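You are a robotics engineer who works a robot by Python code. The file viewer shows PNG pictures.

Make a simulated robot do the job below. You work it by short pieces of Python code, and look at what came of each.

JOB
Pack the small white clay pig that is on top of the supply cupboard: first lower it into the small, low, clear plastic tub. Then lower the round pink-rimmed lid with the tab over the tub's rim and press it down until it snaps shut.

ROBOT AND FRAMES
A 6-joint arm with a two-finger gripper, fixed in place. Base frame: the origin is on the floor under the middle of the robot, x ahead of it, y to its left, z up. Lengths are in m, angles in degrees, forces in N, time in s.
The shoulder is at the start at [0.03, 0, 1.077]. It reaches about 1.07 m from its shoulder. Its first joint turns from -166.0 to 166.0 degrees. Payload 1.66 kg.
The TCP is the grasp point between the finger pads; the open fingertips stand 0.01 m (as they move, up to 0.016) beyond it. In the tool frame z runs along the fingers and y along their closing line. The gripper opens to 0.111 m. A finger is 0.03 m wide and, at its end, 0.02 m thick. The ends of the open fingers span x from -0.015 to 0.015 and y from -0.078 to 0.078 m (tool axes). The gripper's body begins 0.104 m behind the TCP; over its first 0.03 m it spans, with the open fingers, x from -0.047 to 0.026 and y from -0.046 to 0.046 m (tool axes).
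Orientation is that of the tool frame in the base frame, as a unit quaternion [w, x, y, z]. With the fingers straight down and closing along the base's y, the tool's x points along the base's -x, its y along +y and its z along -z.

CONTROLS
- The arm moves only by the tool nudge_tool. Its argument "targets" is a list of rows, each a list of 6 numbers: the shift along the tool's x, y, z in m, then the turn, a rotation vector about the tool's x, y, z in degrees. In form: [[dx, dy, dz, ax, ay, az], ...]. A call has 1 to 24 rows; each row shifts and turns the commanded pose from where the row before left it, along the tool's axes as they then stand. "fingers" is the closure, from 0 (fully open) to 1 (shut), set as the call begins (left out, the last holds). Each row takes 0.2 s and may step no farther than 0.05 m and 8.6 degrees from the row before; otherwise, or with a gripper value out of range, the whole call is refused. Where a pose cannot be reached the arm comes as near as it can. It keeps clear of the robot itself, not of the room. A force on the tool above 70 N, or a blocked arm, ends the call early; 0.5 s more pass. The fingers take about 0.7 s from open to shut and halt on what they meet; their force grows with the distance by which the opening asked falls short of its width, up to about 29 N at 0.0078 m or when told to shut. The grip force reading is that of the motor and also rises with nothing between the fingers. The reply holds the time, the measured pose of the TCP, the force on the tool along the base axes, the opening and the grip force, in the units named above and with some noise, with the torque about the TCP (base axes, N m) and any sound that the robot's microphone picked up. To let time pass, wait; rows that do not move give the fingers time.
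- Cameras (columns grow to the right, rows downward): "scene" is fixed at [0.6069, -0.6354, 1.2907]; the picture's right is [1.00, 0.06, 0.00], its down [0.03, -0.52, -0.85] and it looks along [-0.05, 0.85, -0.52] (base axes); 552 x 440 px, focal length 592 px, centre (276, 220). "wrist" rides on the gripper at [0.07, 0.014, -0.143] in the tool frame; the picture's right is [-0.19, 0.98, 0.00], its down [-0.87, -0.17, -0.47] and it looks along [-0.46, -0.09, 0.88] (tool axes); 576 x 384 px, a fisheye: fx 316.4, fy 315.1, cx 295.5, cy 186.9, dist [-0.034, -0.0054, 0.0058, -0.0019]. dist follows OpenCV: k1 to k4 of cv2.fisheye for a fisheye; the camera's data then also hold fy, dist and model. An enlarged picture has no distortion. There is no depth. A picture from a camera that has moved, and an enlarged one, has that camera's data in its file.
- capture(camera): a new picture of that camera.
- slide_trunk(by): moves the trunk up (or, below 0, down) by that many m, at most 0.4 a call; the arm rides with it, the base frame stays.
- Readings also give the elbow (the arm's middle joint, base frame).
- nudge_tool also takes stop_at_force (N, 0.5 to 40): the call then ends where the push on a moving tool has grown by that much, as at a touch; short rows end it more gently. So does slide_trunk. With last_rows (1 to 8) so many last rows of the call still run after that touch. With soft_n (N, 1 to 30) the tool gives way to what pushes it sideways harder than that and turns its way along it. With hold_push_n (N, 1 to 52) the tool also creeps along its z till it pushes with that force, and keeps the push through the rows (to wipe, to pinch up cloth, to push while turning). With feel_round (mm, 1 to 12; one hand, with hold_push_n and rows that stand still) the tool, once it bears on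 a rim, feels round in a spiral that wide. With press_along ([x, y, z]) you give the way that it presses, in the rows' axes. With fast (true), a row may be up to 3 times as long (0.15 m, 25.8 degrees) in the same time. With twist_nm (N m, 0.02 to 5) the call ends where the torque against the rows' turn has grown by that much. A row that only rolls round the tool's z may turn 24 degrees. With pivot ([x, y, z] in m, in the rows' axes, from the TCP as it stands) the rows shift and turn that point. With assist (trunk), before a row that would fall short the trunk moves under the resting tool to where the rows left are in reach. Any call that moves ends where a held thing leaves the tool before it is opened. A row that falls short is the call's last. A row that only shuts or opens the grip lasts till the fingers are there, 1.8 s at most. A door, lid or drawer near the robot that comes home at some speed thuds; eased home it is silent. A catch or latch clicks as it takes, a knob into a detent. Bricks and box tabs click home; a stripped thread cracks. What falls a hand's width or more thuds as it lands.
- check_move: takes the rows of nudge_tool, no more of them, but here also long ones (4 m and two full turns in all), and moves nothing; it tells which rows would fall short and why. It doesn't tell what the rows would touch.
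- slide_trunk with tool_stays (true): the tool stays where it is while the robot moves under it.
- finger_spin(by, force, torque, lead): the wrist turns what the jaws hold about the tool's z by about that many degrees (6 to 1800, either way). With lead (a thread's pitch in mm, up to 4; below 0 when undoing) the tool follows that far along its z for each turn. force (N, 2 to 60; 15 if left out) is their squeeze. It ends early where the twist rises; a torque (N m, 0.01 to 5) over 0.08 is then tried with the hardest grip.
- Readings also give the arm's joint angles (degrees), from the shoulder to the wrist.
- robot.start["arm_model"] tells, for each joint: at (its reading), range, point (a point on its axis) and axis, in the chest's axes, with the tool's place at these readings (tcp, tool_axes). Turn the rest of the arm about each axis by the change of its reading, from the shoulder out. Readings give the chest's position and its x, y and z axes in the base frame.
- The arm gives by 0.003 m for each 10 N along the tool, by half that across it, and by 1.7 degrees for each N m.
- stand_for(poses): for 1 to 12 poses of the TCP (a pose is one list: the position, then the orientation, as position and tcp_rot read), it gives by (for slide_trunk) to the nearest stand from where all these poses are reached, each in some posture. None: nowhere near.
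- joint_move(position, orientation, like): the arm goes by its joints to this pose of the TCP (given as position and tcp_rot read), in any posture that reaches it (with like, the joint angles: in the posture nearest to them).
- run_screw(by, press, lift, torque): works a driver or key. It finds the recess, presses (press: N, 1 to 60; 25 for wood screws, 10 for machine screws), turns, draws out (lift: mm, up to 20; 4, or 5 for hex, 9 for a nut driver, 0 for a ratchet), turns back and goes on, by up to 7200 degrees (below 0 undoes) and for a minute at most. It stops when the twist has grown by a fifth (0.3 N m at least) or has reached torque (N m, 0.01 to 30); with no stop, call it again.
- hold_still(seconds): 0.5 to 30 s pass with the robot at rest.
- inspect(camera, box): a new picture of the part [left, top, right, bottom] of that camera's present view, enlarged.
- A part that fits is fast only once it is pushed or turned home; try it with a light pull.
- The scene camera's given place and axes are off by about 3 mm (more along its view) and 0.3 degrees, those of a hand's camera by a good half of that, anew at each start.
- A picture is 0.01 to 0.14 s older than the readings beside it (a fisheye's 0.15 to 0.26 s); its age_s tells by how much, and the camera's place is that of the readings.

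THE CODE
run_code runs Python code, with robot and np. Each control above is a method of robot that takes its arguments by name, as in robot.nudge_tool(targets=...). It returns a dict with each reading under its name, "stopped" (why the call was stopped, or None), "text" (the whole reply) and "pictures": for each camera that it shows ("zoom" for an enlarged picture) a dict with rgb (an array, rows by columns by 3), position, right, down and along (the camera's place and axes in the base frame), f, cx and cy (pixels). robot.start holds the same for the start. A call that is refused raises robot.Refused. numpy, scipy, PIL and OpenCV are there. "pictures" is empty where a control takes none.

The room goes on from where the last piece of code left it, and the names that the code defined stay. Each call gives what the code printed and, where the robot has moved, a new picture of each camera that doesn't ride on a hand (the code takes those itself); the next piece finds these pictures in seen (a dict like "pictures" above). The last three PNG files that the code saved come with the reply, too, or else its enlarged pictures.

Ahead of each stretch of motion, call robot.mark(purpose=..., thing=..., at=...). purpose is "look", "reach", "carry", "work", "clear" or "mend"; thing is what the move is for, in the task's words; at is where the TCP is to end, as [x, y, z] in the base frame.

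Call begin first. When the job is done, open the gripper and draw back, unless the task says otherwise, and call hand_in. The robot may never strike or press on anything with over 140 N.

Request:
begin()

```text
The code runs in /workdir/runs/start0.
t: 0.0
position: [0.3589, -0.1049, 1.0739]
tcp_rot: [0.0, 0.0, 1.0, 0.0]
wrist_force: [0.5, -1.0, 0.1]
wrist_torque: [0.01, 0.01, 0.01]
gripper_width: 0.1108
grasp_force: 0.1
joint angles: [17.7, -12.2, 0.0, 110.2, 0.0, 90.0, -17.7]
elbow: [-0.047, 0.0277, 1.4448]
trunk travel left (down, up): [-0.075, 0.515]
chest position: [0.0006, 0.0005, 1.0771]
chest axes: [[1.0, 0.0, 0.0], [0.0, 1.0, 0.0], [0.0, 0.0, 1.0]]
at 0 s; pictures: scene
```

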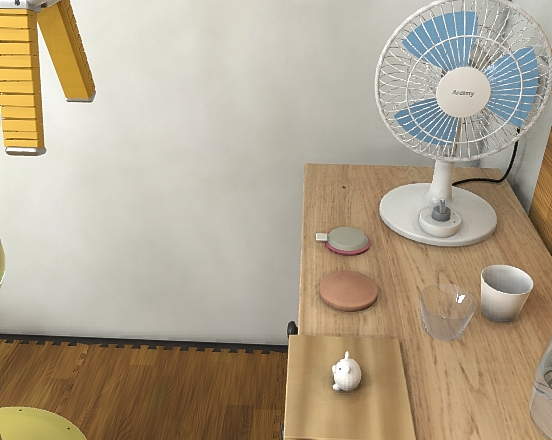

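```python
from PIL import Image
print(robot.start.keys())
print(robot.start['arm_model'])
for k,v in robot.start['pictures'].items():
    print(k,{a:b for a,b in v.items() if a!='rgb'})
r=robot.inspect(camera='scene',box=[290,200,400,320])
Image.fromarray(r['pictures']['zoom']['rgb']).save('a.png')
r=robot.inspect(camera='scene',box=[400,240,552,360])
Image.fromarray(r['pictures']['zoom']['rgb']).save('b.png')
r=robot.capture(camera='wrist')
print(r['text'])
print({a:b for a,b in r['pictures']['wrist'].items() if a!='rgb'})
Image.fromarray(r['pictures']['wrist']['rgb']).save('c.png')
```

```text
dict_keys(['stopped', 'text', 't', 'position', 'tcp_rot', 'wrist_force', 'wrist_torque', 'gripper_width', 'grasp_force', 'joint angles', 'elbow', 'trunk travel left (down, up)', 'chest position', 'chest axes', 'pictures', 'arm_model'])
{'at': [17.69, -12.2, 0.0, 110.15, 0.0, 90.0, -17.69], 'range': [[-164.0, 164.0], [-52.0, 84.0], [0.0, 0.0], [28.0, 167.0], [-164.0, 164.0], [-115.0, 115.0], [-172.0, 172.0]], 'point': [[0.03, 0.0, -0.1675], [0.03, 0.0, 0.0], [0.0074, 0.0072, 0.1098], [-0.0454, 0.024, 0.3659], [0.2637, -0.0746, 0.2469], [0.359, -0.105, 0.2469], [0.359, -0.105, 0.1819]], 'axis': [[0.0, 0.0, -1.0], [0.0, 0.0, 0.0], [0.0, 0.0, 0.0], [0.0, 0.0, 0.0], [0.9527, -0.3039, 0.0], [0.3039, 0.9527, -0.0001], [0.0, -0.0001, -1.0]], 'slides': [False, False, False, False, False, False, False], 'tcp': [0.359, -0.105, -0.003], 'tool_axes': [[-1.0, 0.0, 0.0], [0.0, 1.0, -0.0001], [0.0, -0.0001, -1.0]]}
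scene {'position': array([ 0.6069, -0.6354,  1.2907]), 'right': array([0.9981, 0.0622, 0.    ]), 'down': array([ 0.0324, -0.5193, -0.854 ]), 'along': array([-0.0531,  0.8523, -0.5203]), 'f': 592.2, 'cx': 276.0, 'cy': 220.0, 'age_s': 0.105}
wrist {'position': array([ 0.2889, -0.0911,  1.2172]), 'right': array([1.906e-01, 9.817e-01, 1.000e-04]), 'down': array([ 0.8658, -0.1682,  0.4714]), 'along': array([ 0.4627, -0.0898, -0.8819]), 'f': 316.4, 'cx': 295.5, 'cy': 186.9, 'fy': 315.1, 'dist': array([-0.034 , -0.0054,  0.0058, -0.0019]), 'model': 'fisheye', 'age_s': 0.231}
taken
{'position': array([ 0.2889, -0.0911,  1.2172]), 'right': array([1.906e-01, 9.817e-01, 1.000e-04]), 'down': array([ 0.8658, -0.1682,  0.4714]), 'along': array([ 0.4627, -0.0898, -0.8819]), 'f': 316.4, 'cx': 295.5, 'cy': 186.9, 'fy': 315.1, 'dist': array([-0.034 , -0.0054,  0.0058, -0.0019]), 'model': 'fisheye', 'age_s': 0.231}
at 0 s; pictures: a.png, b.png, c.png
```

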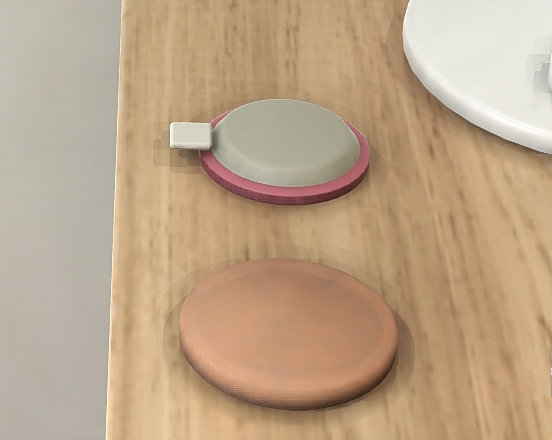

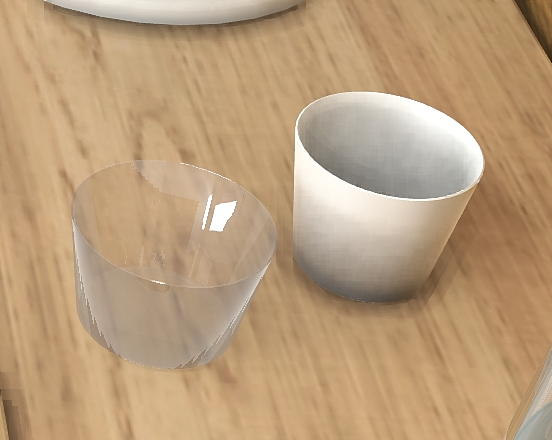

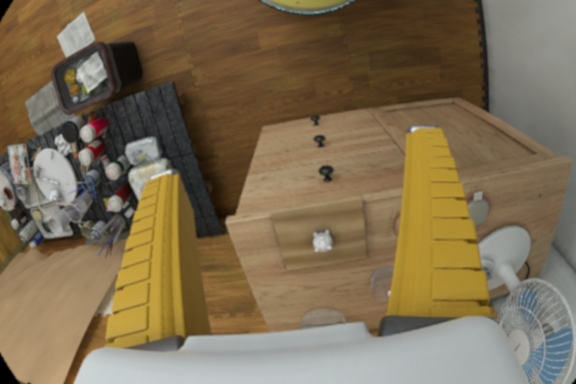

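```python
import cv2
S=robot.start['pictures']['scene']
W0=r['pictures']['wrist']
def ray(c,u,v):
    if c.get('model')=='fisheye':
        K=np.array([[c['f'],0,c['cx']],[0,c['fy'],c['cy']],[0,0,1]])
        p=cv2.fisheye.undistortPoints(np.array([[[u,v]]],float),K,np.array(c['dist'],float))[0,0]
        x,y=p
    else:
        x=(u-c['cx'])/c['f']; y=(v-c['cy'])/c.get('fy',c['f'])
    d=x*np.array(c['right'])+y*np.array(c['down'])+np.array(c['along'])
    return np.array(c['position']),d/np.linalg.norm(d)
def proj(c,P):
    P=np.atleast_2d(P)-np.array(c['position'])
    X=np.stack([P@c['right'],P@c['down'],P@c['along']],1)
    if c.get('model')=='fisheye':
        K=np.array([[c['f'],0,c['cx']],[0,c['fy'],c['cy']],[0,0,1]])
        return cv2.fisheye.distortPoints((X[:,:2]/X[:,2:])[None],K,np.array(c['dist'],float))[0]
    return np.stack([c['cx']+c['f']*X[:,0]/X[:,2],c['cy']+c.get('fy',c['f'])*X[:,1]/X[:,2]],1)
def tri(*rs):
    A=np.zeros((3,3));b=np.zeros(3)
    for o,d in rs:
        M=np.eye(3)-np.outer(d,d);A+=M;b+=M@o
    P=np.linalg.solve(A,b)
    return P,[np.linalg.norm((np.eye(3)-np.outer(d,d))@(P-o)) for o,d in rs]
def onz(c,u,v,z):
    o,d=ray(c,u,v);return o+d*(z-o[2])/d[2]
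print('pig',tri(ray(S,346,374),ray(W0,322,241)))
print('tab',tri(ray(S,321,237),ray(W0,478,197)))
def zoom(cam,box,name=None):
    r=robot.inspect(camera=cam,box=box);z=r['pictures']['zoom']
    if name: Image.fromarray(z['rgb']).save(name)
    return z
Zp=zoom('scene',[310,340,385,400],'a.png')
Zw=zoom('wrist',[260,185,400,280],'b.png')
Zl=zoom('wrist',[440,170,530,250],'c.png')
for z in (Zp,Zw,Zl): print({a:b for a,b in z.items() if a!='rgb'},z['rgb'].shape)
```

```text
pig (array([ 0.65845078, -0.11088712,  0.75097589]), [np.float64(0.0023090933442539404), np.float64(0.002309093344254)])
tab (array([0.63064048, 0.21338634, 0.7413651 ]), [np.float64(0.0002123981299386497), np.float64(0.0002123981299383186)])
{'position': array([ 0.6069, -0.6354,  1.2907]), 'right': array([0.9981, 0.0622, 0.    ]), 'down': array([ 0.0324, -0.5193, -0.854 ]), 'along': array([-0.0531,  0.8523, -0.5203]), 'f': 4343.0, 'cx': -248.3, 'cy': -880.0, 'age_s': 0.105} (440, 552, 3)
{'position': array([ 0.2889, -0.0911,  1.2172]), 'right': array([1.906e-01, 9.817e-01, 1.000e-04]), 'down': array([ 0.8658, -0.1682,  0.4714]), 'along': array([ 0.4627, -0.0898, -0.8819]), 'f': 1217.4, 'cx': 141.8, 'cy': 97.4, 'age_s': 0.231} (576, 576, 3)
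{'position': array([ 0.2889, -0.0911,  1.2172]), 'right': array([1.906e-01, 9.817e-01, 1.000e-04]), 'down': array([ 0.8658, -0.1682,  0.4714]), 'along': array([ 0.4627, -0.0898, -0.8819]), 'f': 1229.0, 'cx': -609.7, 'cy': 169.7, 'age_s': 0.231} (576, 576, 3)
at 0 s; pictures: a.png, b.png, c.png
```

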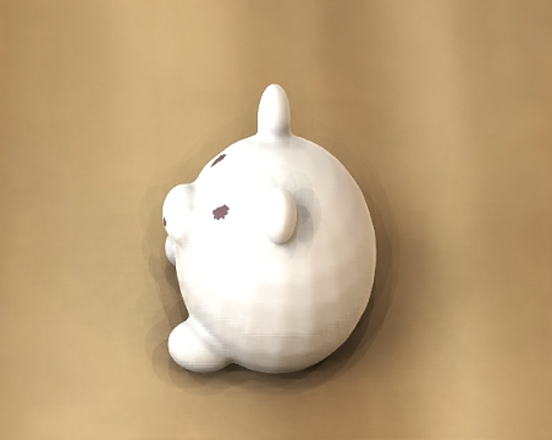

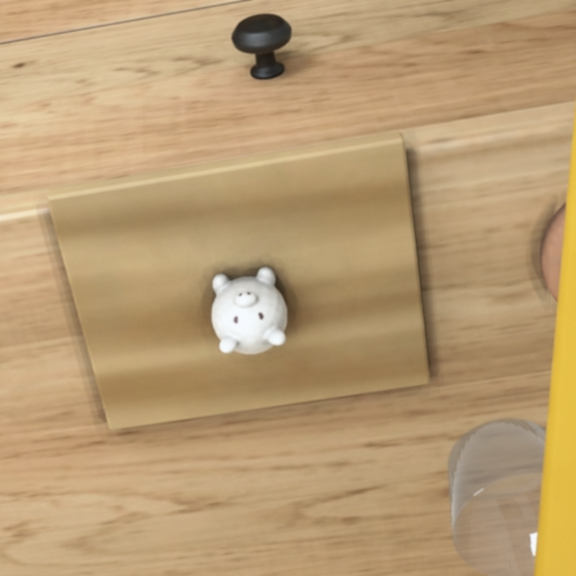

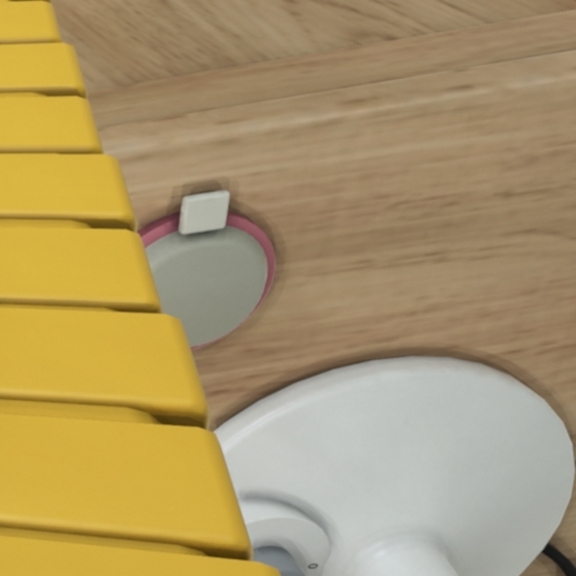

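```python
np.set_printoptions(precision=4,suppress=True)
for n,a,b in [('near ear',(283,205),(228,346)),('far ear',(273,95),(277,338)),('near eye',(220,212),(236,320)),('far eye',(218,160),(261,316)),('near foot',(192,346),(221,283)),('snout',(175,210),(246,298)),('centre',(277,255),(249,314))]:
    print(n,tri(ray(Zp,*a),ray(Zw,*b)))
Zb=zoom('scene',[270,310,430,440],'a.png')
Zs=zoom('scene',[305,212,385,272],'b.png')
Zt=zoom('scene',[405,270,490,345],'c.png')
```

```text
near ear (array([ 0.6602, -0.1213,  0.7726]), [np.float64(0.0015421793271919372), np.float64(0.001542179327191673)])
far ear (array([ 0.6592, -0.0981,  0.774 ]), [np.float64(0.0019205260752911176), np.float64(0.0019205260752911677)])
near eye (array([ 0.6509, -0.116 ,  0.7655]), [np.float64(0.001013615080105271), np.float64(0.0010136150801052617)])
far eye (array([ 0.6509, -0.1041,  0.7655]), [np.float64(0.001056523728699193), np.float64(0.0010565237286991895)])
near foot (array([ 0.6476, -0.1211,  0.7398]), [np.float64(0.0008849389887574631), np.float64(0.0008849389887576438)])
snout (array([ 0.644 , -0.1097,  0.7592]), [np.float64(0.0009920793104773531), np.float64(0.000992079310477569)])
centre (array([ 0.6613, -0.11  ,  0.7499]), [np.float64(0.0012785324824383486), np.float64(0.0012785324824383492)])
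at 0 s; pictures: a.png, b.png, c.png
```

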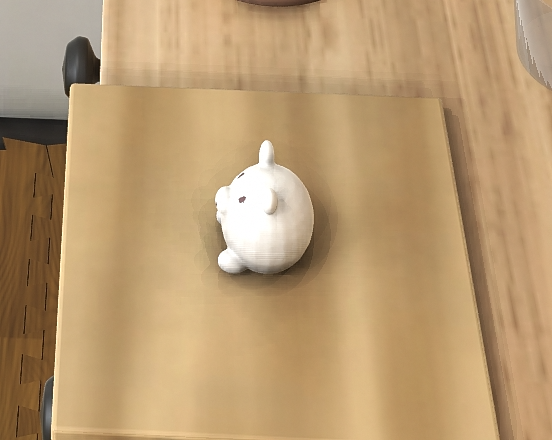

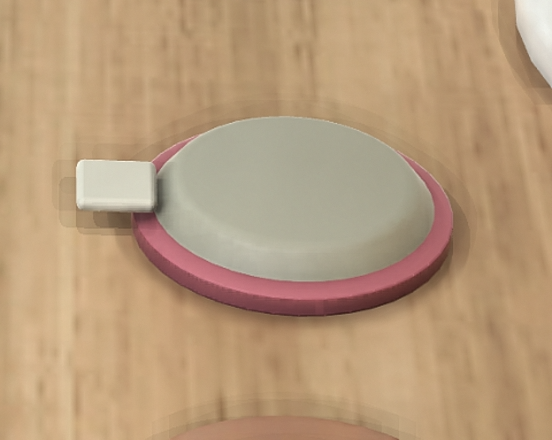

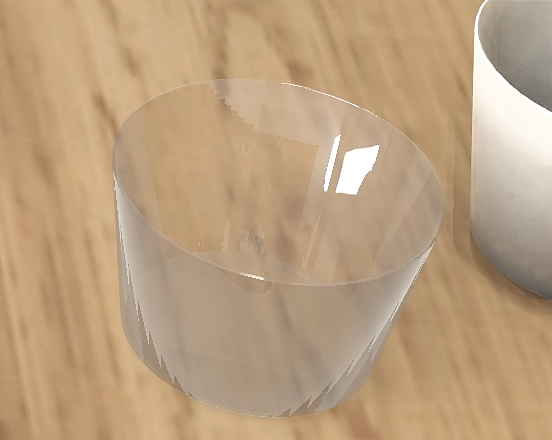

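```python
from scipy.optimize import least_squares
print('board FL', tri(ray(Zb,71,85),ray(Zw,401,135)))
print('board BR', tri(ray(Zb,439,99),ray(Zw,428,382)))
for n,a,b in [('tab1',(79,160),(229,192)),('tab2',(78,203),(183,198)),('tab3',(153,162),(225,227)),('tab4',(153,205),(180,233))]:
    print(n,tri(ray(Zs,*a),ray(Zl,*b)))
def fitc(c,pts,z):
    P=np.array([onz(c,u,v,z)[:2] for u,v in pts])
    f=lambda p:np.linalg.norm(P-p[:2],axis=1)-p[2]
    s=least_squares(f,[*P.mean(0),0.03]);return s.x,np.abs(s.fun).max()
rim=[(114,155),(130,116),(170,90),(215,80),(285,83),(350,102),(410,142),(444,200),(432,245),(385,277),(330,286),(255,277),(190,253),(135,210)]
base=[(123,328),(150,372),(190,400),(260,417),(320,411),(360,385)]
for z in (0.77,0.775,0.78,0.785): print('rim',z,fitc(Zt,rim,z))
for z in (0.72,0.725,0.73): print('base',z,fitc(Zt,base,z))
lidtop=[(134,212),(150,245),(200,280),(260,297),(325,299),(390,283),(435,255),(453,215),(440,180),(410,157),(185,140),(160,156)]
lidbot=[(136,236),(160,270),(210,299),(270,314),(325,315),(390,300),(435,270)]
for z in (0.725,0.73,0.735): print('lid',z,fitc(Zs,lidtop,z),fitc(Zs,lidbot,z))
Zw2=zoom('wrist',[350,245,420,315],'a.png')
Zw3=zoom('wrist',[200,170,576,384],'b.png')
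Zc=zoom('scene',[280,140,552,440],'c.png')
```

```text
board FL (array([ 0.586 , -0.0266,  0.734 ]), [np.float64(0.0018004985955877258), np.float64(0.0018004985955877384)])
board BR (array([ 0.7336, -0.0269,  0.7355]), [np.float64(0.0013251165593084144), np.float64(0.0013251165593082034)])
tab1 (array([0.6224, 0.225 , 0.7402]), [np.float64(0.0010747621353385025), np.float64(0.001074762135338608)])
tab2 (array([0.6221, 0.2056, 0.7399]), [np.float64(0.0012746718737639425), np.float64(0.0012746718737637055)])
tab3 (array([0.6409, 0.2255, 0.7402]), [np.float64(0.0009760791245534043), np.float64(0.0009760791245534439)])
tab4 (array([0.6406, 0.2061, 0.74  ]), [np.float64(0.001095283421337499), np.float64(0.0010952834213375164)])
rim 0.77 (array([0.804 , 0.0192, 0.038 ]), np.float64(0.0005118410208436383))
rim 0.775 (array([0.8021, 0.013 , 0.0377]), np.float64(0.0005069260885602334))
rim 0.78 (array([0.8002, 0.0067, 0.0373]), np.float64(0.0005020111564080429))
rim 0.785 (array([0.7983, 0.0004, 0.037 ]), np.float64(0.0004970962242739352))
base 0.72 (array([0.8038, 0.021 , 0.0293]), np.float64(0.0003242665301577269))
base 0.725 (array([0.8021, 0.0152, 0.029 ]), np.float64(0.0003214255757382385))
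base 0.73 (array([0.8004, 0.0095, 0.0287]), np.float64(0.0003185846214477858))
lid 0.725 (array([0.677 , 0.2313, 0.0403]), np.float64(0.0010983232252832972)) (array([0.676 , 0.2227, 0.0388]), np.float64(0.00028786302266198965))
lid 0.73 (array([0.6764, 0.2237, 0.04  ]), np.float64(0.0010886155774820147)) (array([0.6754, 0.2151, 0.0385]), np.float64(0.00028531871448961993))
lid 0.735 (array([0.6758, 0.216 , 0.0396]), np.float64(0.0010789079299847876)) (array([0.6748, 0.2075, 0.0381]), np.float64(0.00028277440637609896))
at 0 s; pictures: a.png, b.png, c.png
```

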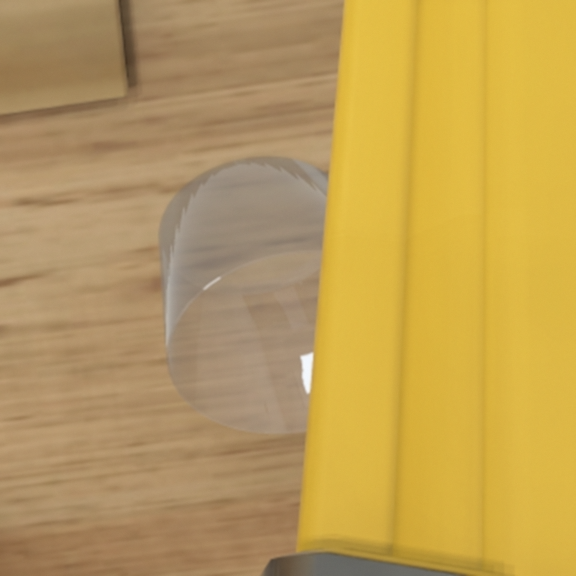

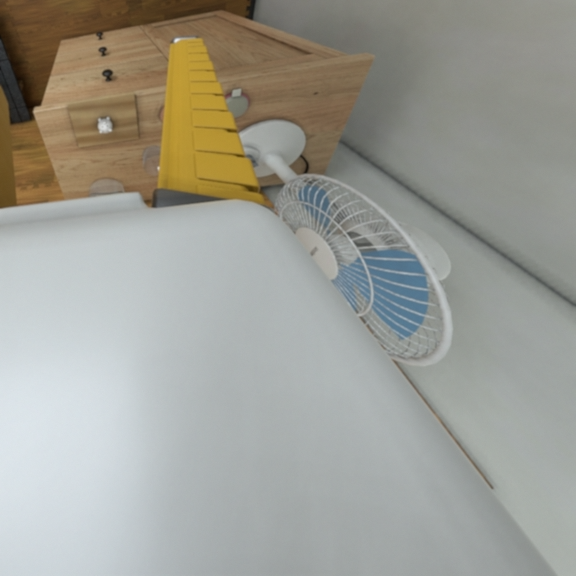

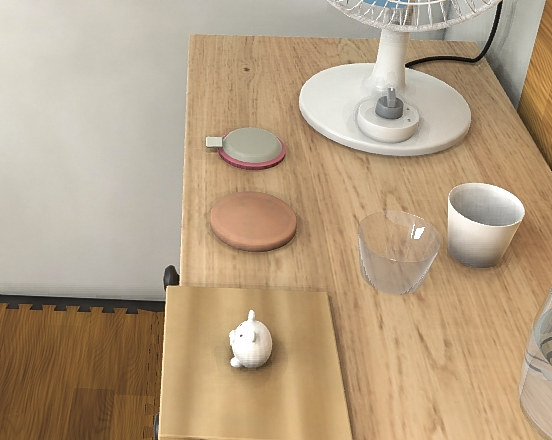

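```python
def fit3(views,p0):
    def f(p):
        out=[]
        for c,pts in views:
            for u,v in pts:
                P=onz(c,u,v,p[2]);out.append(np.linalg.norm(P[:2]-p[:2])-p[3])
        return out
    s=least_squares(f,p0);return s.x,np.abs(s.fun).max()
rimw=[(168,355),(180,320),(210,287),(260,258),(320,249),(185,397),(220,423),(270,435),(303,433)]
print('rim',fit3([(Zt,rim),(Zw2,rimw)],[.8,.01,.777,.037]))
basew=[(160,235),(172,200),(205,172),(255,156),(300,161),(326,176)]
print('base',fit3([(Zt,base),(Zw2,basew)],[.8,.01,.727,.029]))
lidw=[(275,265),(270,240),(252,220),(235,212),(165,217),(143,230),(268,293),(240,328),(205,347)]
print('lid',fit3([(Zs,lidtop),(Zl,lidw)],[.67,.21,.735,.04]))
# mug
mugrim=[(448,196),(460,186),(480,183),(505,189),(521,203),(524,213),(515,223),(495,225),(470,219),(453,207)]
for z in (.78,.785,.79,.795): print('mug',z,fitc(Zc,mugrim,z))
print('mugbase',fitc(Zc,[(449,252),(460,263),(478,267),(495,265),(504,257)],.727))
print('coaster',fitc(Zc,[(210,222),(225,243),(255,251),(285,245),(297,228)],.728))
print('fanbase',fitc(Zc,[(300,103),(320,135),(380,155),(440,150),(470,118)],.73))
print('corner',onz(Zc,190,35,.727),onz(Zc,478,42,.727), onz(Zc,181,280,.727))
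print('jug',onz(Zc,522,400,.73),onz(Zc,535,435,.73))
from scipy.spatial.transform import Rotation as Rot
print(robot.stand_for(poses=[[0.661,-0.11,0.752,0,0,1,0],[0.80,0.012,0.75,0,0,1,0],[0.676,0.215,0.735,0,0,1,0],[0.80,0.012,0.85,0,0,1,0]]))
```

```text
rim (array([0.8007, 0.0106, 0.7764, 0.038 ]), np.float64(0.0017414451570185036))
base (array([0.7992, 0.0087, 0.7304, 0.0291]), np.float64(0.0014778476927418092))
lid (array([0.6746, 0.2157, 0.7345, 0.0399]), np.float64(0.003977480177343298))
mug 0.78 (array([0.8938, 0.0613, 0.0344]), np.float64(0.0013058651320347614))
mug 0.785 (array([0.891 , 0.0545, 0.0341]), np.float64(0.0012930800812677584))
mug 0.79 (array([0.8882, 0.0477, 0.0338]), np.float64(0.0012802950307536434))
mug 0.795 (array([0.8853, 0.0408, 0.0334]), np.float64(0.0012675099798846179))
mugbase (array([0.891 , 0.0556, 0.0276]), np.float64(0.0015849549877434387))
coaster (array([0.6725, 0.0827, 0.0449]), np.float64(0.0003423548405080065))
fanbase (array([0.8441, 0.319 , 0.1043]), np.float64(0.0023356605408828973))
corner [0.5979 0.5251 0.727 ] [1.0164 0.528  0.727 ] [ 0.6001 -0.0077  0.727 ]
jug [ 0.8795 -0.1366  0.73  ] [ 0.8792 -0.1707  0.73  ]
{'stopped': None, 'text': 'by: 0.0', 'by': 0.0, 'pictures': {}}
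at 0 s; pictures: scene
```

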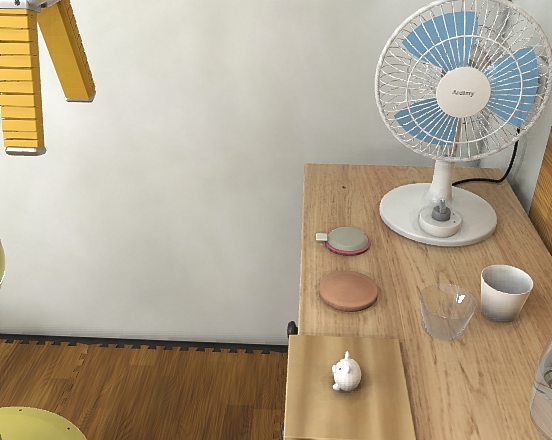

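```python
Zg=zoom('scene',[0,0,200,165],'a.png')
Zf1=zoom('wrist',[100,150,230,280],'b.png')
Zf2=zoom('wrist',[370,110,500,240],'c.png')
for y in (-0.078,-0.0555,0.0555,0.078):
    for x in (-.015,.015):
        P=np.array([0.3589+x,-0.1049+y,1.0739-0.01])
        print(x,y,proj(Zg,P),proj(Zf1 if y<0 else Zf2,P))
```

```text
-0.015 -0.078 [[ 20.9856 434.708 ]] [[299.7795 112.1024]]
0.015 -0.078 [[110.4162 437.2135]] [[370.8103 266.9124]]
-0.015 -0.0555 [[ 50.6457 405.7626]] [[433.8489  87.3972]]
0.015 -0.0555 [[136.9603 408.0922]] [[495.3775 245.8351]]
-0.015 0.0555 [[170.6012 288.6976]] [[ 90.7868 127.275 ]]
0.015 0.0555 [[244.254  290.3812]] [[ 97.9287 302.894 ]]
-0.015 0.078 [[190.664  269.1183]] [[243.8909  99.0623]]
0.015 0.078 [[262.1897 270.704 ]] [[238.525  279.1045]]
at 0 s; pictures: a.png, b.png, c.png
```

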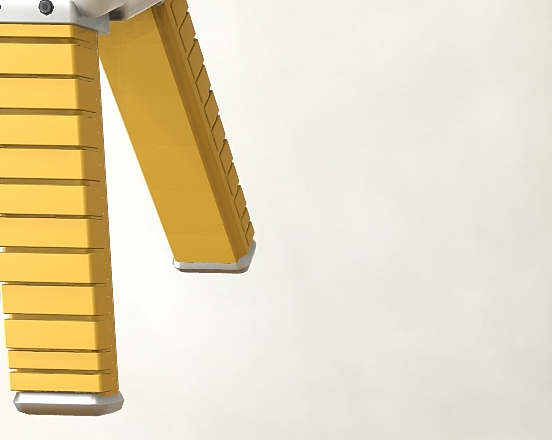

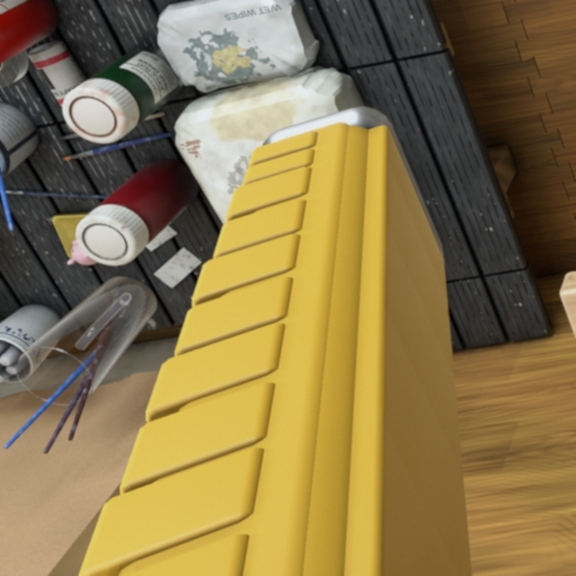

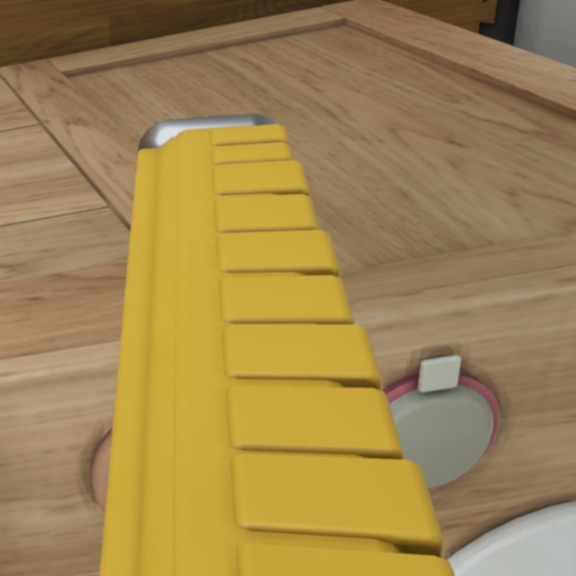

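```python
print('hub',tri(ray(S,463,93),ray(Zw3,314,252)))
Zfan=zoom('scene',[360,0,552,180],'a.png')
Zfw=zoom('wrist',[470,265,576,384],'b.png')
Zpw=zoom('wrist',[297,216,347,266],'c.png')
```

```text
hub (array([0.8324, 0.2345, 0.9912]), [np.float64(0.0012113124949767891), np.float64(0.0012113124949769002)])
at 0 s; pictures: a.png, b.png, c.png
```

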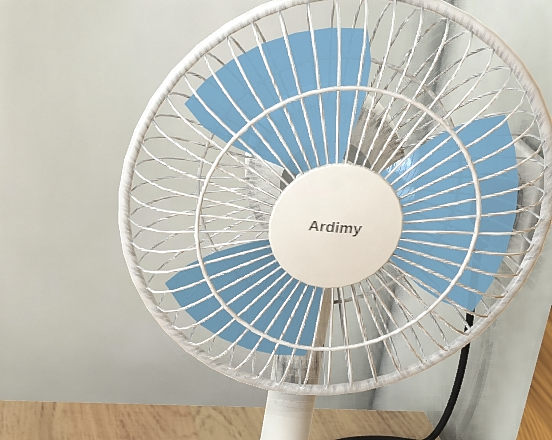

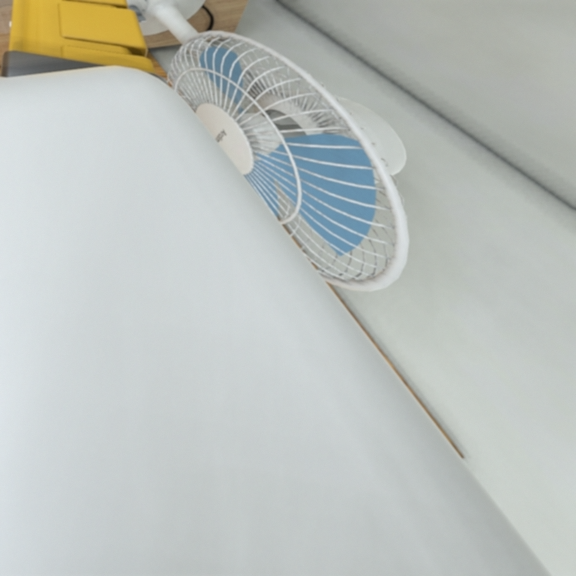

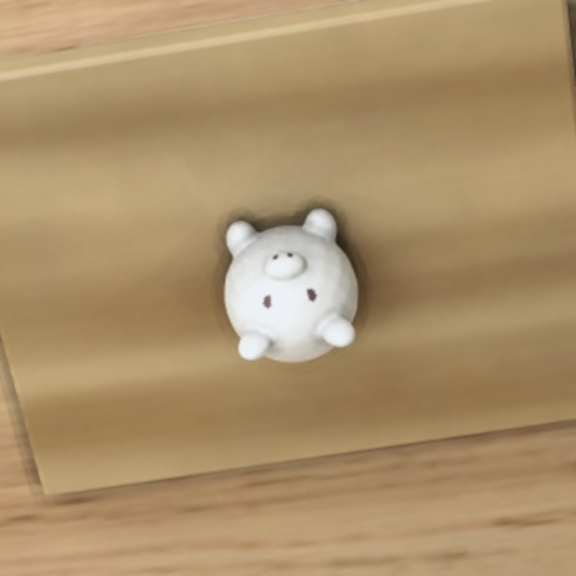

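```python
ringS=[(120,205),(130,140),(165,70),(215,20),(135,280),(180,345),(250,385),(320,395),(400,378),(480,325),(530,260),(530,50),(470,5)]
ringW=[(215,31),(260,43),(310,78),(355,125),(390,175),(408,230),(402,270),(370,291),(335,286)]
def ringpts(p,n=720):
    c=p[:3];yaw,pit,R=p[3:]
    nrm=np.array([np.sin(yaw)*np.cos(pit),-np.cos(yaw)*np.cos(pit),np.sin(pit)])
    a=np.cross(nrm,[0,0,1]);a/=np.linalg.norm(a);b=np.cross(nrm,a)
    t=np.linspace(0,2*np.pi,n);return c+R*(np.outer(np.cos(t),a)+np.outer(np.sin(t),b))
def f(p):
    Q=ringpts(p,3000);o=[]
    for c,pts in ((Zfan,ringS),(Zfw,ringW)):
        uv=proj(c,Q)
        for q in pts:o.append(np.min(np.linalg.norm(uv-q,axis=1)))
    return o
s=least_squares(f,[.84,.27,.99,0,0,.13],diff_step=1e-3,x_scale=[.01,.01,.01,.1,.1,.01]);print(s.x,np.round(s.fun,1))
Q=ringpts(s.x);print('leftmost',Q[Q[:,0].argmin()], 'min dist to lid axis',np.linalg.norm(Q[:,:2]-[.675,.2157],axis=1).min())
for n,a,z in [('earL',(238,349),.773),('earR',(355,333),.773),('bodyL',(224,302),.751),('bodyR',(358,285),.751),('earLc',(252,347),.774),('earRc',(341,333),.774),('footL',(241,235),.740),('footR',(320,222),.74)]:
    print(n,onz(Zpw,*a,z))
print('ear tip far',[onz(Zp,274,84,z) for z in (.773,.775,.777)])
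print('ear tip near',[onz(Zp,281,186,z) for z in (.773,.775,.777)])
```

```text
[ 0.8406  0.2824  0.9923 -0.079  -0.0378  0.1355] [3.3 0.4 4.8 8.  4.  0.9 1.9 3.4 2.2 2.3 4.1 7.4 2.3 0.2 0.  0.2 0.6 2.7
 0.5 7.9 7.8 2.3]
leftmost [0.7054 0.2931 0.9923] min dist to lid axis 0.08286262304379627
earL [ 0.6575 -0.1261  0.773 ]
earR [ 0.6581 -0.0951  0.773 ]
bodyL [ 0.6589 -0.1289  0.751 ]
bodyR [ 0.6602 -0.0923  0.751 ]
earLc [ 0.6567 -0.1223  0.774 ]
earRc [ 0.6566 -0.0987  0.774 ]
footL [ 0.6458 -0.1215  0.74  ]
footR [ 0.6456 -0.0996  0.74  ]
ear tip far [array([ 0.661 , -0.0924,  0.773 ]), array([ 0.6608, -0.0945,  0.775 ]), array([ 0.6605, -0.0966,  0.777 ])]
ear tip near [array([ 0.6612, -0.1159,  0.773 ]), array([ 0.6609, -0.1179,  0.775 ]), array([ 0.6607, -0.1199,  0.777 ])]
at 0 s; pictures: none, as the robot has not moved
```

```python
def q2R(q): return Rot.from_quat([q[1],q[2],q[3],q[0]])
R0=q2R([0,0,1,0])
cmd={'p':np.array(robot.start['position'],float),'R':R0}
def plan(way,Rend=None,step=0.035,n=None,smooth=True):
    P=np.array([cmd['p']]+[np.array(w,float) for w in way])
    if smooth and len(P)>2:
        for _ in range(4):
            N=[P[0]]
            for i in range(len(P)-1):
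                a,b=P[i],P[i+1]
                if i>0:N.append(.75*a+.25*b)
                if i<len(P)-2:N.append(.25*a+.75*b)
            N.append(P[-1]);P=np.array(N)
    s=np.r_[0,np.cumsum(np.linalg.norm(np.diff(P,axis=0),axis=1))]
    Rend=cmd['R'] if Rend is None else Rend
    rv=(cmd['R'].inv()*Rend).as_rotvec()
    if n is None: n=int(min(24,max(2,np.ceil(1.5*s[-1]/step),np.ceil(1.5*np.degrees(np.linalg.norm(rv))/7))))
    t=np.linspace(0,1,n+1);u=3*t**2-2*t**3
    pts=np.stack([np.interp(u*s[-1],s,P[:,k]) for k in range(3)],1) if s[-1]>0 else np.repeat(P[:1],n+1,0)
    Rs=[cmd['R']*Rot.from_rotvec(rv*x) for x in u]
    rows=[[*map(float,Rs[i].inv().apply(pts[i+1]-pts[i])),*map(float,np.degrees((Rs[i].inv()*Rs[i+1]).as_rotvec()))] for i in range(n)]
    return rows,pts,Rend
def show(r):
    print({k:r.get(k) for k in ('t','position','tcp_rot','wrist_force','wrist_torque','gripper_width','grasp_force','stopped')})
def go(way,Rend=None,step=0.035,n=None,tail=0,**kw):
    global last
    rows,pts,Rend=plan(way,Rend,step,n)
    last=robot.nudge_tool(targets=rows+[[0]*6]*tail,**kw)
    print(last['text'])
    if last['stopped']: cmd['p']=np.array(last['position'],float);cmd['R']=q2R(last['tcp_rot'])
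    else: cmd['p']=pts[-1];cmd['R']=Rend
    return last
way=[[0.62,-0.110,0.93],[0.659,-0.1105,0.815]]
rows,pts,_=plan(way)
print(len(rows),robot.check_move(targets=rows)['text'])
robot.mark(purpose='reach',thing='small white clay pig',at=[0.659,-0.1105,0.782])
go(way,fingers=0.58)
Zh=zoom('scene',[280,230,420,410],'a.png')
W1=robot.capture(camera='wrist')['pictures']['wrist'];Image.fromarray(W1['rgb']).save('b.png')
uv=proj(W1,[.659,-.1105,.76])[0];print(uv)
Zw1=zoom('wrist',[int(uv[0]-90),int(uv[1]-110),int(uv[0]+90),int(uv[1]+70)],'c.png')
```

```text
18 every row is in reach
t: 4.1
position: [0.6597, -0.1119, 0.8153]
tcp_rot: [0.0, 0.0, 1.0, 0.0]
wrist_force: [-0.5, 0.0, -1.6]
wrist_torque: [0.0, -0.04, 0.02]
gripper_width: 0.0471
grasp_force: 1.8
joint angles: [10.0, 51.9, 0.0, 134.8, 0.0, 90.0, -10.0]
elbow: [0.3205, -0.0495, 1.3084]
joints allow a turn about the tool's z of: [180.0, -160.0]
trunk travel left (down, up): [-0.075, 0.515]
chest position: [0.0005, 0.0005, 1.0771]
chest axes: [[1.0, 0.0, 0.0001], [0.0, 1.0, 0.0], [-0.0001, 0.0, 1.0]]
[295.8162 137.4737]
at 4 s; pictures: scene, a.png, b.png, c.png
```

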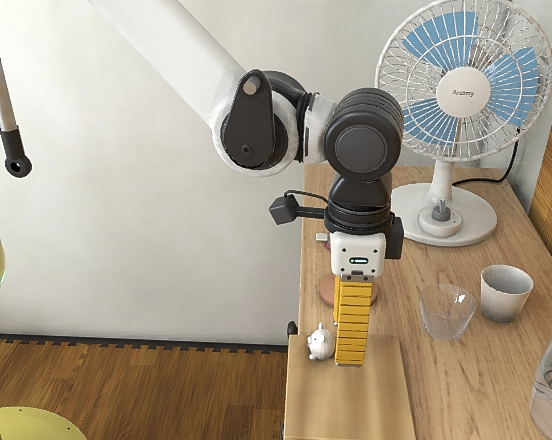

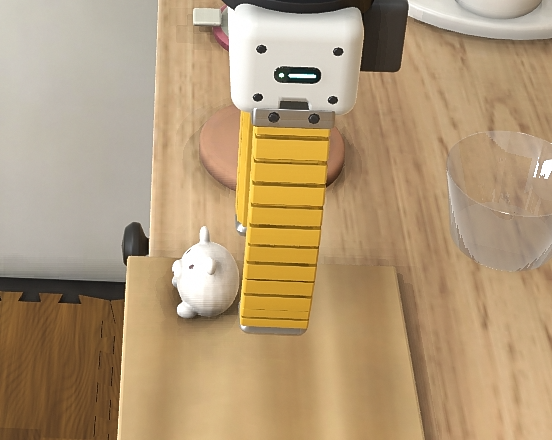

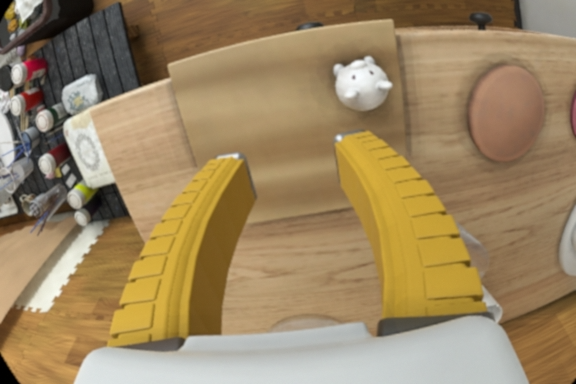

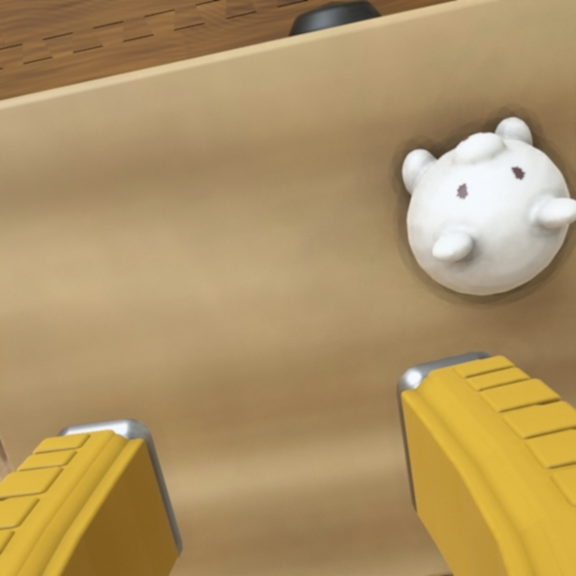

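```python
Zp2=zoom('scene',[292,312,372,376],'a.png')
Zpw2=zoom('wrist',[322,45,402,125],'b.png')
Zt2=zoom('scene',[405,270,490,345])
print('tub picture change',np.abs(Zt2['rgb'].astype(float)-Zt['rgb']).mean())
Zwr=zoom('scene',[200,60,430,290],'c.png')
print({a:b for a,b in Zpw2.items() if a!='rgb'})
```

```text
tub picture change 11.508175505050506
{'position': array([ 0.5909, -0.0976,  0.9588]), 'right': array([0.1905, 0.9817, 0.0005]), 'down': array([ 0.865 , -0.1682,  0.4728]), 'along': array([ 0.4641, -0.0897, -0.8812]), 'f': 1844.4, 'cx': -143.6, 'cy': 944.1, 'age_s': 0.243}
at 4 s; pictures: a.png, b.png, c.png
```

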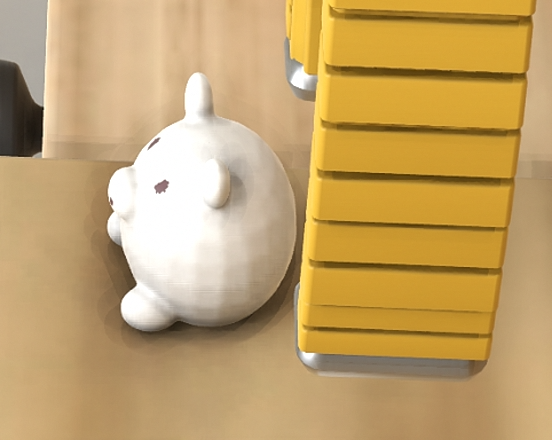

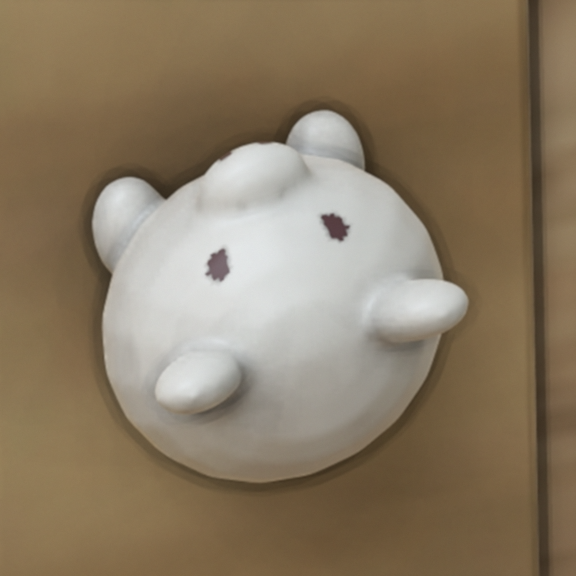

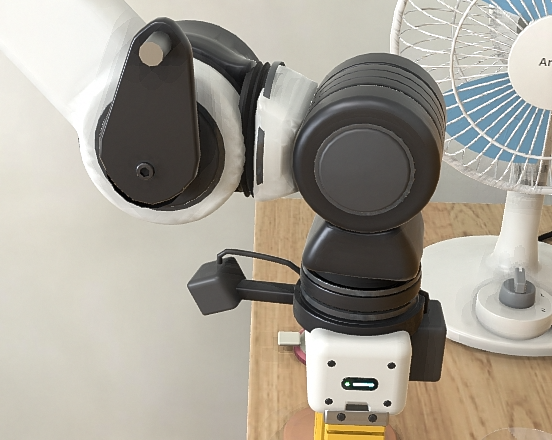

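```python
for n,a,b in [('near ear',(216,172),(185,388)),('far ear',(197,84),(448,305)),('near eye',(161,187),(218,265)),('far eye',(152,144),(335,226)),('near foot',(143,310),(128,220)),('snout',(122,190),(255,178)),('centre',(208,222),(272,318))]:
    print(n,tri(ray(Zp2,*a),ray(Zpw2,*b)))
for n,a,z in [('earL',(155,393),.773),('earR',(468,302),.773),('bodyL',(103,345),.751),('bodyR',(442,290),.751),('earLc',(185,388),.774),('earRc',(440,305),.774),('footL',(128,220),.740),('footR',(325,148),.74),('eyeL',(218,265),.7655),('eyeR',(335,226),.7655)]:
    print(n,onz(Zpw2,*a,z))
Image.fromarray(Zt2['rgb']).save('a.png')
Zfl=zoom('wrist',[200,135,280,215],'b.png')
Zfr=zoom('wrist',[315,115,395,195],'c.png')
```

```text
near ear (array([ 0.6321, -0.0738,  0.7782]), [np.float64(0.0006766831110961648), np.float64(0.0006766831110964493)])
far ear (array([ 0.629 , -0.0486,  0.7772]), [np.float64(0.0010454207831240702), np.float64(0.0010454207831239624)])
near eye (array([ 0.6227, -0.0682,  0.7689]), [np.float64(0.0010872367906838226), np.float64(0.0010872367906837445)])
far eye (array([ 0.6211, -0.0568,  0.7691]), [np.float64(0.0012419841728963505), np.float64(0.0012419841728963145)])
near foot (array([ 0.6205, -0.0733,  0.7427]), [np.float64(0.0012916174157709666), np.float64(0.0012916174157710548)])
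snout (array([ 0.616 , -0.0629,  0.7629]), [np.float64(0.001449629982458453), np.float64(0.001449629982458632)])
centre (array([ 0.6319, -0.0607,  0.7537]), [np.float64(0.0009669212397382447), np.float64(0.0009669212397381026)])
earL [ 0.6339 -0.0759  0.773 ]
earR [ 0.6311 -0.0453  0.773 ]
bodyL [ 0.6328 -0.0783  0.751 ]
bodyR [ 0.6341 -0.0418  0.751 ]
earLc [ 0.6337 -0.0731  0.774 ]
earRc [ 0.6306 -0.0482  0.774 ]
footL [ 0.6222 -0.0728  0.74  ]
footR [ 0.619  -0.0508  0.74  ]
eyeL [ 0.6244 -0.0674  0.7655]
eyeR [ 0.623  -0.0558  0.7655]
at 4 s; pictures: a.png, b.png, c.png
```

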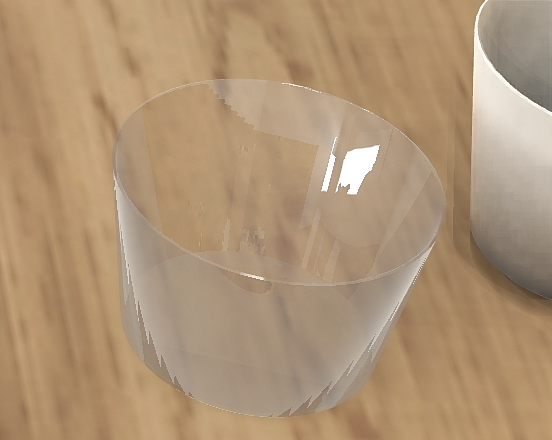

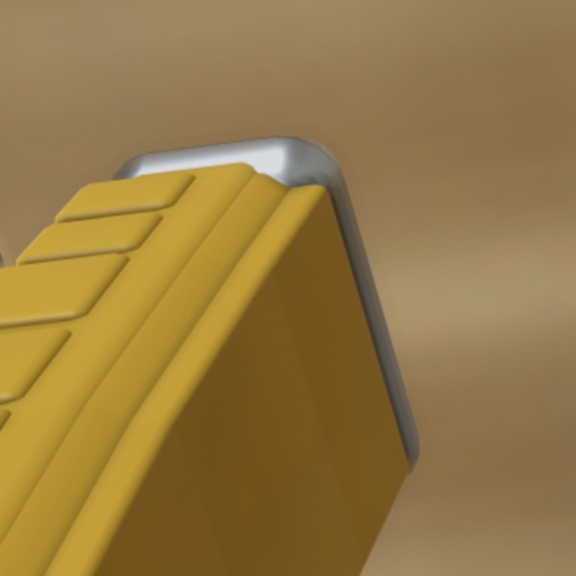

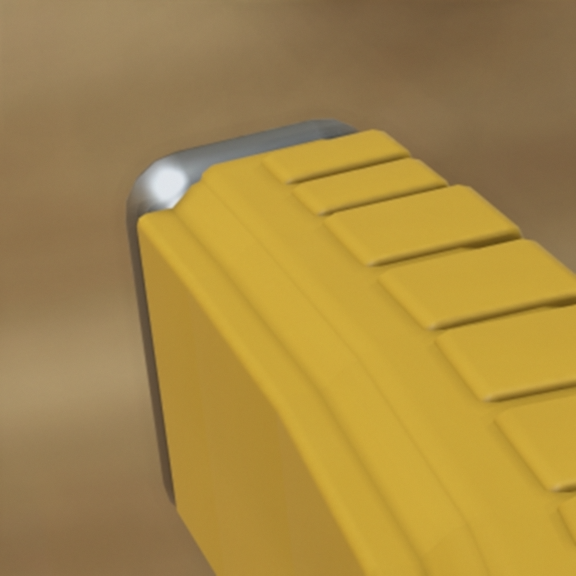

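```python
tcp=np.array(last['position'])
def onx(c,u,v,x):
    o,d=ray(c,u,v);return o+d*(x-o[0])/d[0]
def side(c,pts,x=0.0140):
    for u,v in pts:
        P=onx(c,u,v,tcp[0]-x)-tcp;print((u,v),'y %.4f  z(beyond) %.4f'%(P[1],-P[2]))
print('left inner');side(Zfl,[(328,188),(240,315),(165,435),(85,575)])
print('left cap');side(Zfl,[(340,170),(295,137),(135,155),(113,180)],.015)
print('left outer');side(Zfl,[(85,185),(57,218),(18,260)])
print('right inner');side(Zfr,[(139,218),(200,305),(275,410),(362,575)])
print('right cap');side(Zfr,[(127,200),(160,155),(320,120),(358,130)],.015)
print('right outer');side(Zfr,[(382,130),(425,160),(470,188),(535,240)])
print('full L');side(W1,[(243,160),(215,215),(195,270),(188,335),(110,340),(135,270),(165,210),(205,163)])
print('full R');side(W1,[(337,143),(365,190),(382,250),(386,315),(482,295),(465,245),(425,180),(372,132)])
# scene view: near finger's tip
print('scene', onx(Zp2,303,352,tcp[0]-.014)-tcp, proj(Zp2,tcp+[-.015,-.045,-.005]),proj(Zp2,tcp+[.015,-.045,-.005]),proj(Zp2,tcp+[-.015,.0235,-.015]))
```

```text
left inner
(328, 188) y -0.0218  z(beyond) -0.0024
(240, 315) y -0.0248  z(beyond) -0.0214
(165, 435) y -0.0265  z(beyond) -0.0362
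(85, 575) y -0.0277  z(beyond) -0.0503
left cap
(340, 170) y -0.0207  z(beyond) -0.0019
(295, 137) y -0.0254  z(beyond) 0.0065
(135, 155) y -0.0385  z(beyond) 0.0091
(113, 180) y -0.0391  z(beyond) 0.0045
left outer
(85, 185) y -0.0424  z(beyond) 0.0073
(57, 218) y -0.0430  z(beyond) 0.0014
(18, 260) y -0.0441  z(beyond) -0.0054
right inner
(139, 218) y 0.0231  z(beyond) -0.0020
(200, 305) y 0.0251  z(beyond) -0.0188
(275, 410) y 0.0271  z(beyond) -0.0351
(362, 575) y 0.0281  z(beyond) -0.0542
right cap
(127, 200) y 0.0225  z(beyond) -0.0007
(160, 155) y 0.0258  z(beyond) 0.0073
(320, 120) y 0.0379  z(beyond) 0.0084
(358, 130) y 0.0400  z(beyond) 0.0048
right outer
(382, 130) y 0.0420  z(beyond) 0.0067
(425, 160) y 0.0434  z(beyond) -0.0009
(470, 188) y 0.0449  z(beyond) -0.0075
(535, 240) y 0.0463  z(beyond) -0.0180
full L
(243, 160) y -0.0225  z(beyond) -0.0021
(215, 215) y -0.0259  z(beyond) -0.0505
(195, 270) y -0.0258  z(beyond) -0.0797
(188, 335) y -0.0217  z(beyond) -0.1034
(110, 340) y -0.0454  z(beyond) -0.1064
(135, 270) y -0.0490  z(beyond) -0.0776
(165, 210) y -0.0513  z(beyond) -0.0402
(205, 163) y -0.0448  z(beyond) 0.0045
full R
(337, 143) y 0.0239  z(beyond) -0.0021
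(365, 190) y 0.0279  z(beyond) -0.0503
(382, 250) y 0.0265  z(beyond) -0.0822
(386, 315) y 0.0230  z(beyond) -0.1033
(482, 295) y 0.0454  z(beyond) -0.1046
(465, 245) y 0.0484  z(beyond) -0.0873
(425, 180) y 0.0500  z(beyond) -0.0508
(372, 132) y 0.0429  z(beyond) 0.0053
scene [-0.014  -0.0132 -0.0306] [[310.0427 379.5553]] [[497.4284 388.0695]] [[297.1184 137.0943]]
at 4 s; pictures: none, as the robot has not moved
```

```python
def ony(c,u,v,y):
    o,d=ray(c,u,v);return o+d*(y-o[1])/d[1]
Zt1=zoom('scene',[325,300,375,372],'a.png')
print({a:b for a,b in Zt1.items() if a!='rgb'})
print('far cap inner bottom',ony(Zp2,305,98,tcp[1]+.0245)-tcp)
print('near cap outer bottom L',ony(Zp2,312,370,tcp[1]-.041)-tcp,'R',ony(Zp2,470,376,tcp[1]-.041)-tcp)
print('near yellow outer bottom L',ony(Zp2,302,351,tcp[1]-.044)-tcp,'R',ony(Zp2,488,360,tcp[1]-.044)-tcp)
t0=np.array(robot.start['position'])
print('open: far cap inner bottom',ony(Zg,180,272,t0[1]+.0565)-t0,ony(Zg,245,273,t0[1]+.0565)-t0)
print('open: near cap outer bottom',ony(Zg,22,413,t0[1]-.073)-t0,ony(Zg,103,415,t0[1]-.073)-t0)
Zbw=zoom('wrist',[370,0,576,206],'b.png')
Zbl=zoom('wrist',[140,0,420,240],'c.png')
```

```text
{'position': array([ 0.6069, -0.6354,  1.2907]), 'right': array([0.9981, 0.0622, 0.    ]), 'down': array([ 0.0324, -0.5193, -0.854 ]), 'along': array([-0.0531,  0.8523, -0.5203]), 'f': 3619.2, 'cx': -176.2, 'cy': -488.9, 'age_s': 0.083}
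far cap inner bottom [-0.014   0.0245 -0.0068]
near cap outer bottom L [-0.0145 -0.041  -0.0069] R [ 0.011  -0.041  -0.0066]
near yellow outer bottom L [-0.0165 -0.044   0.0002] R [ 0.0132 -0.044   0.0001]
open: far cap inner bottom [-0.0103  0.0565 -0.0033] [ 0.0161  0.0565 -0.0031]
open: near cap outer bottom [-0.0157 -0.073  -0.0045] [ 0.0116 -0.073  -0.0045]
at 4 s; pictures: a.png, b.png, c.png
```

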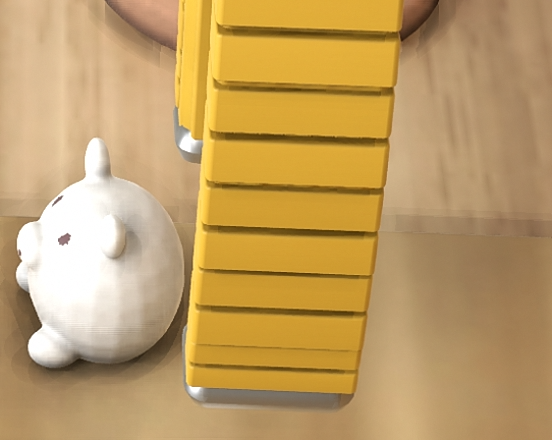

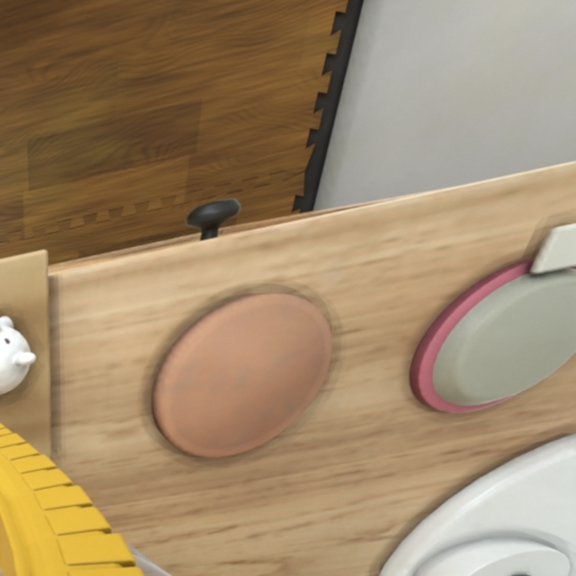

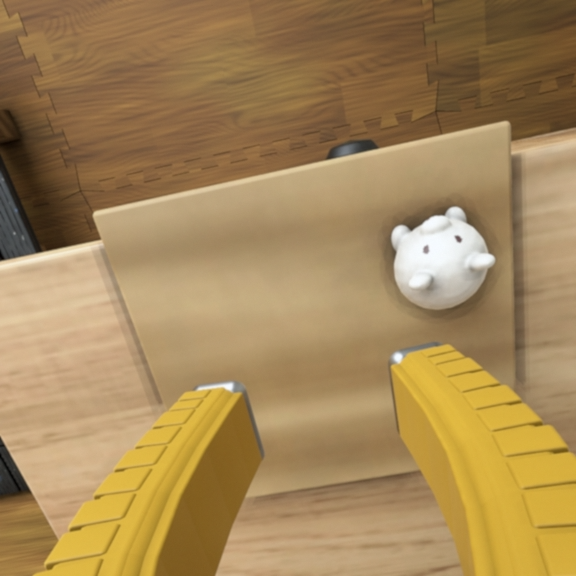

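```python
Rp=Rot.from_euler('z',7.3,degrees=True)*R0
robot.mark(purpose='reach',thing='small white clay pig',at=[0.633,-0.0615,0.7755])
go([[0.633,-0.0615,0.813],[0.633,-0.0615,0.7755]],Rp,n=8)
Zp3=zoom('scene',[285,305,365,395],'a.png')
Zpw3=zoom('wrist',[225,100,375,250],'b.png')
```

```text
t: 6.2
position: [0.6334, -0.0615, 0.7771]
tcp_rot: [0.002, -0.063, 0.998, -0.001]
wrist_force: [0.1, 0.1, -0.2]
wrist_torque: [-0.01, -0.03, -0.01]
gripper_width: 0.0471
grasp_force: 1.6
joint angles: [5.8, 53.0, 0.0, 143.2, -0.1, 89.8, -13.1]
elbow: [0.3262, -0.0281, 1.3012]
joints allow a turn about the tool's z of: [180.0, -160.0]
trunk travel left (down, up): [-0.075, 0.515]
chest position: [0.0005, 0.0005, 1.0771]
chest axes: [[1.0, 0.0, 0.0001], [0.0, 1.0, 0.0], [-0.0001, 0.0, 1.0]]
at 6 s; pictures: scene, a.png, b.png
```

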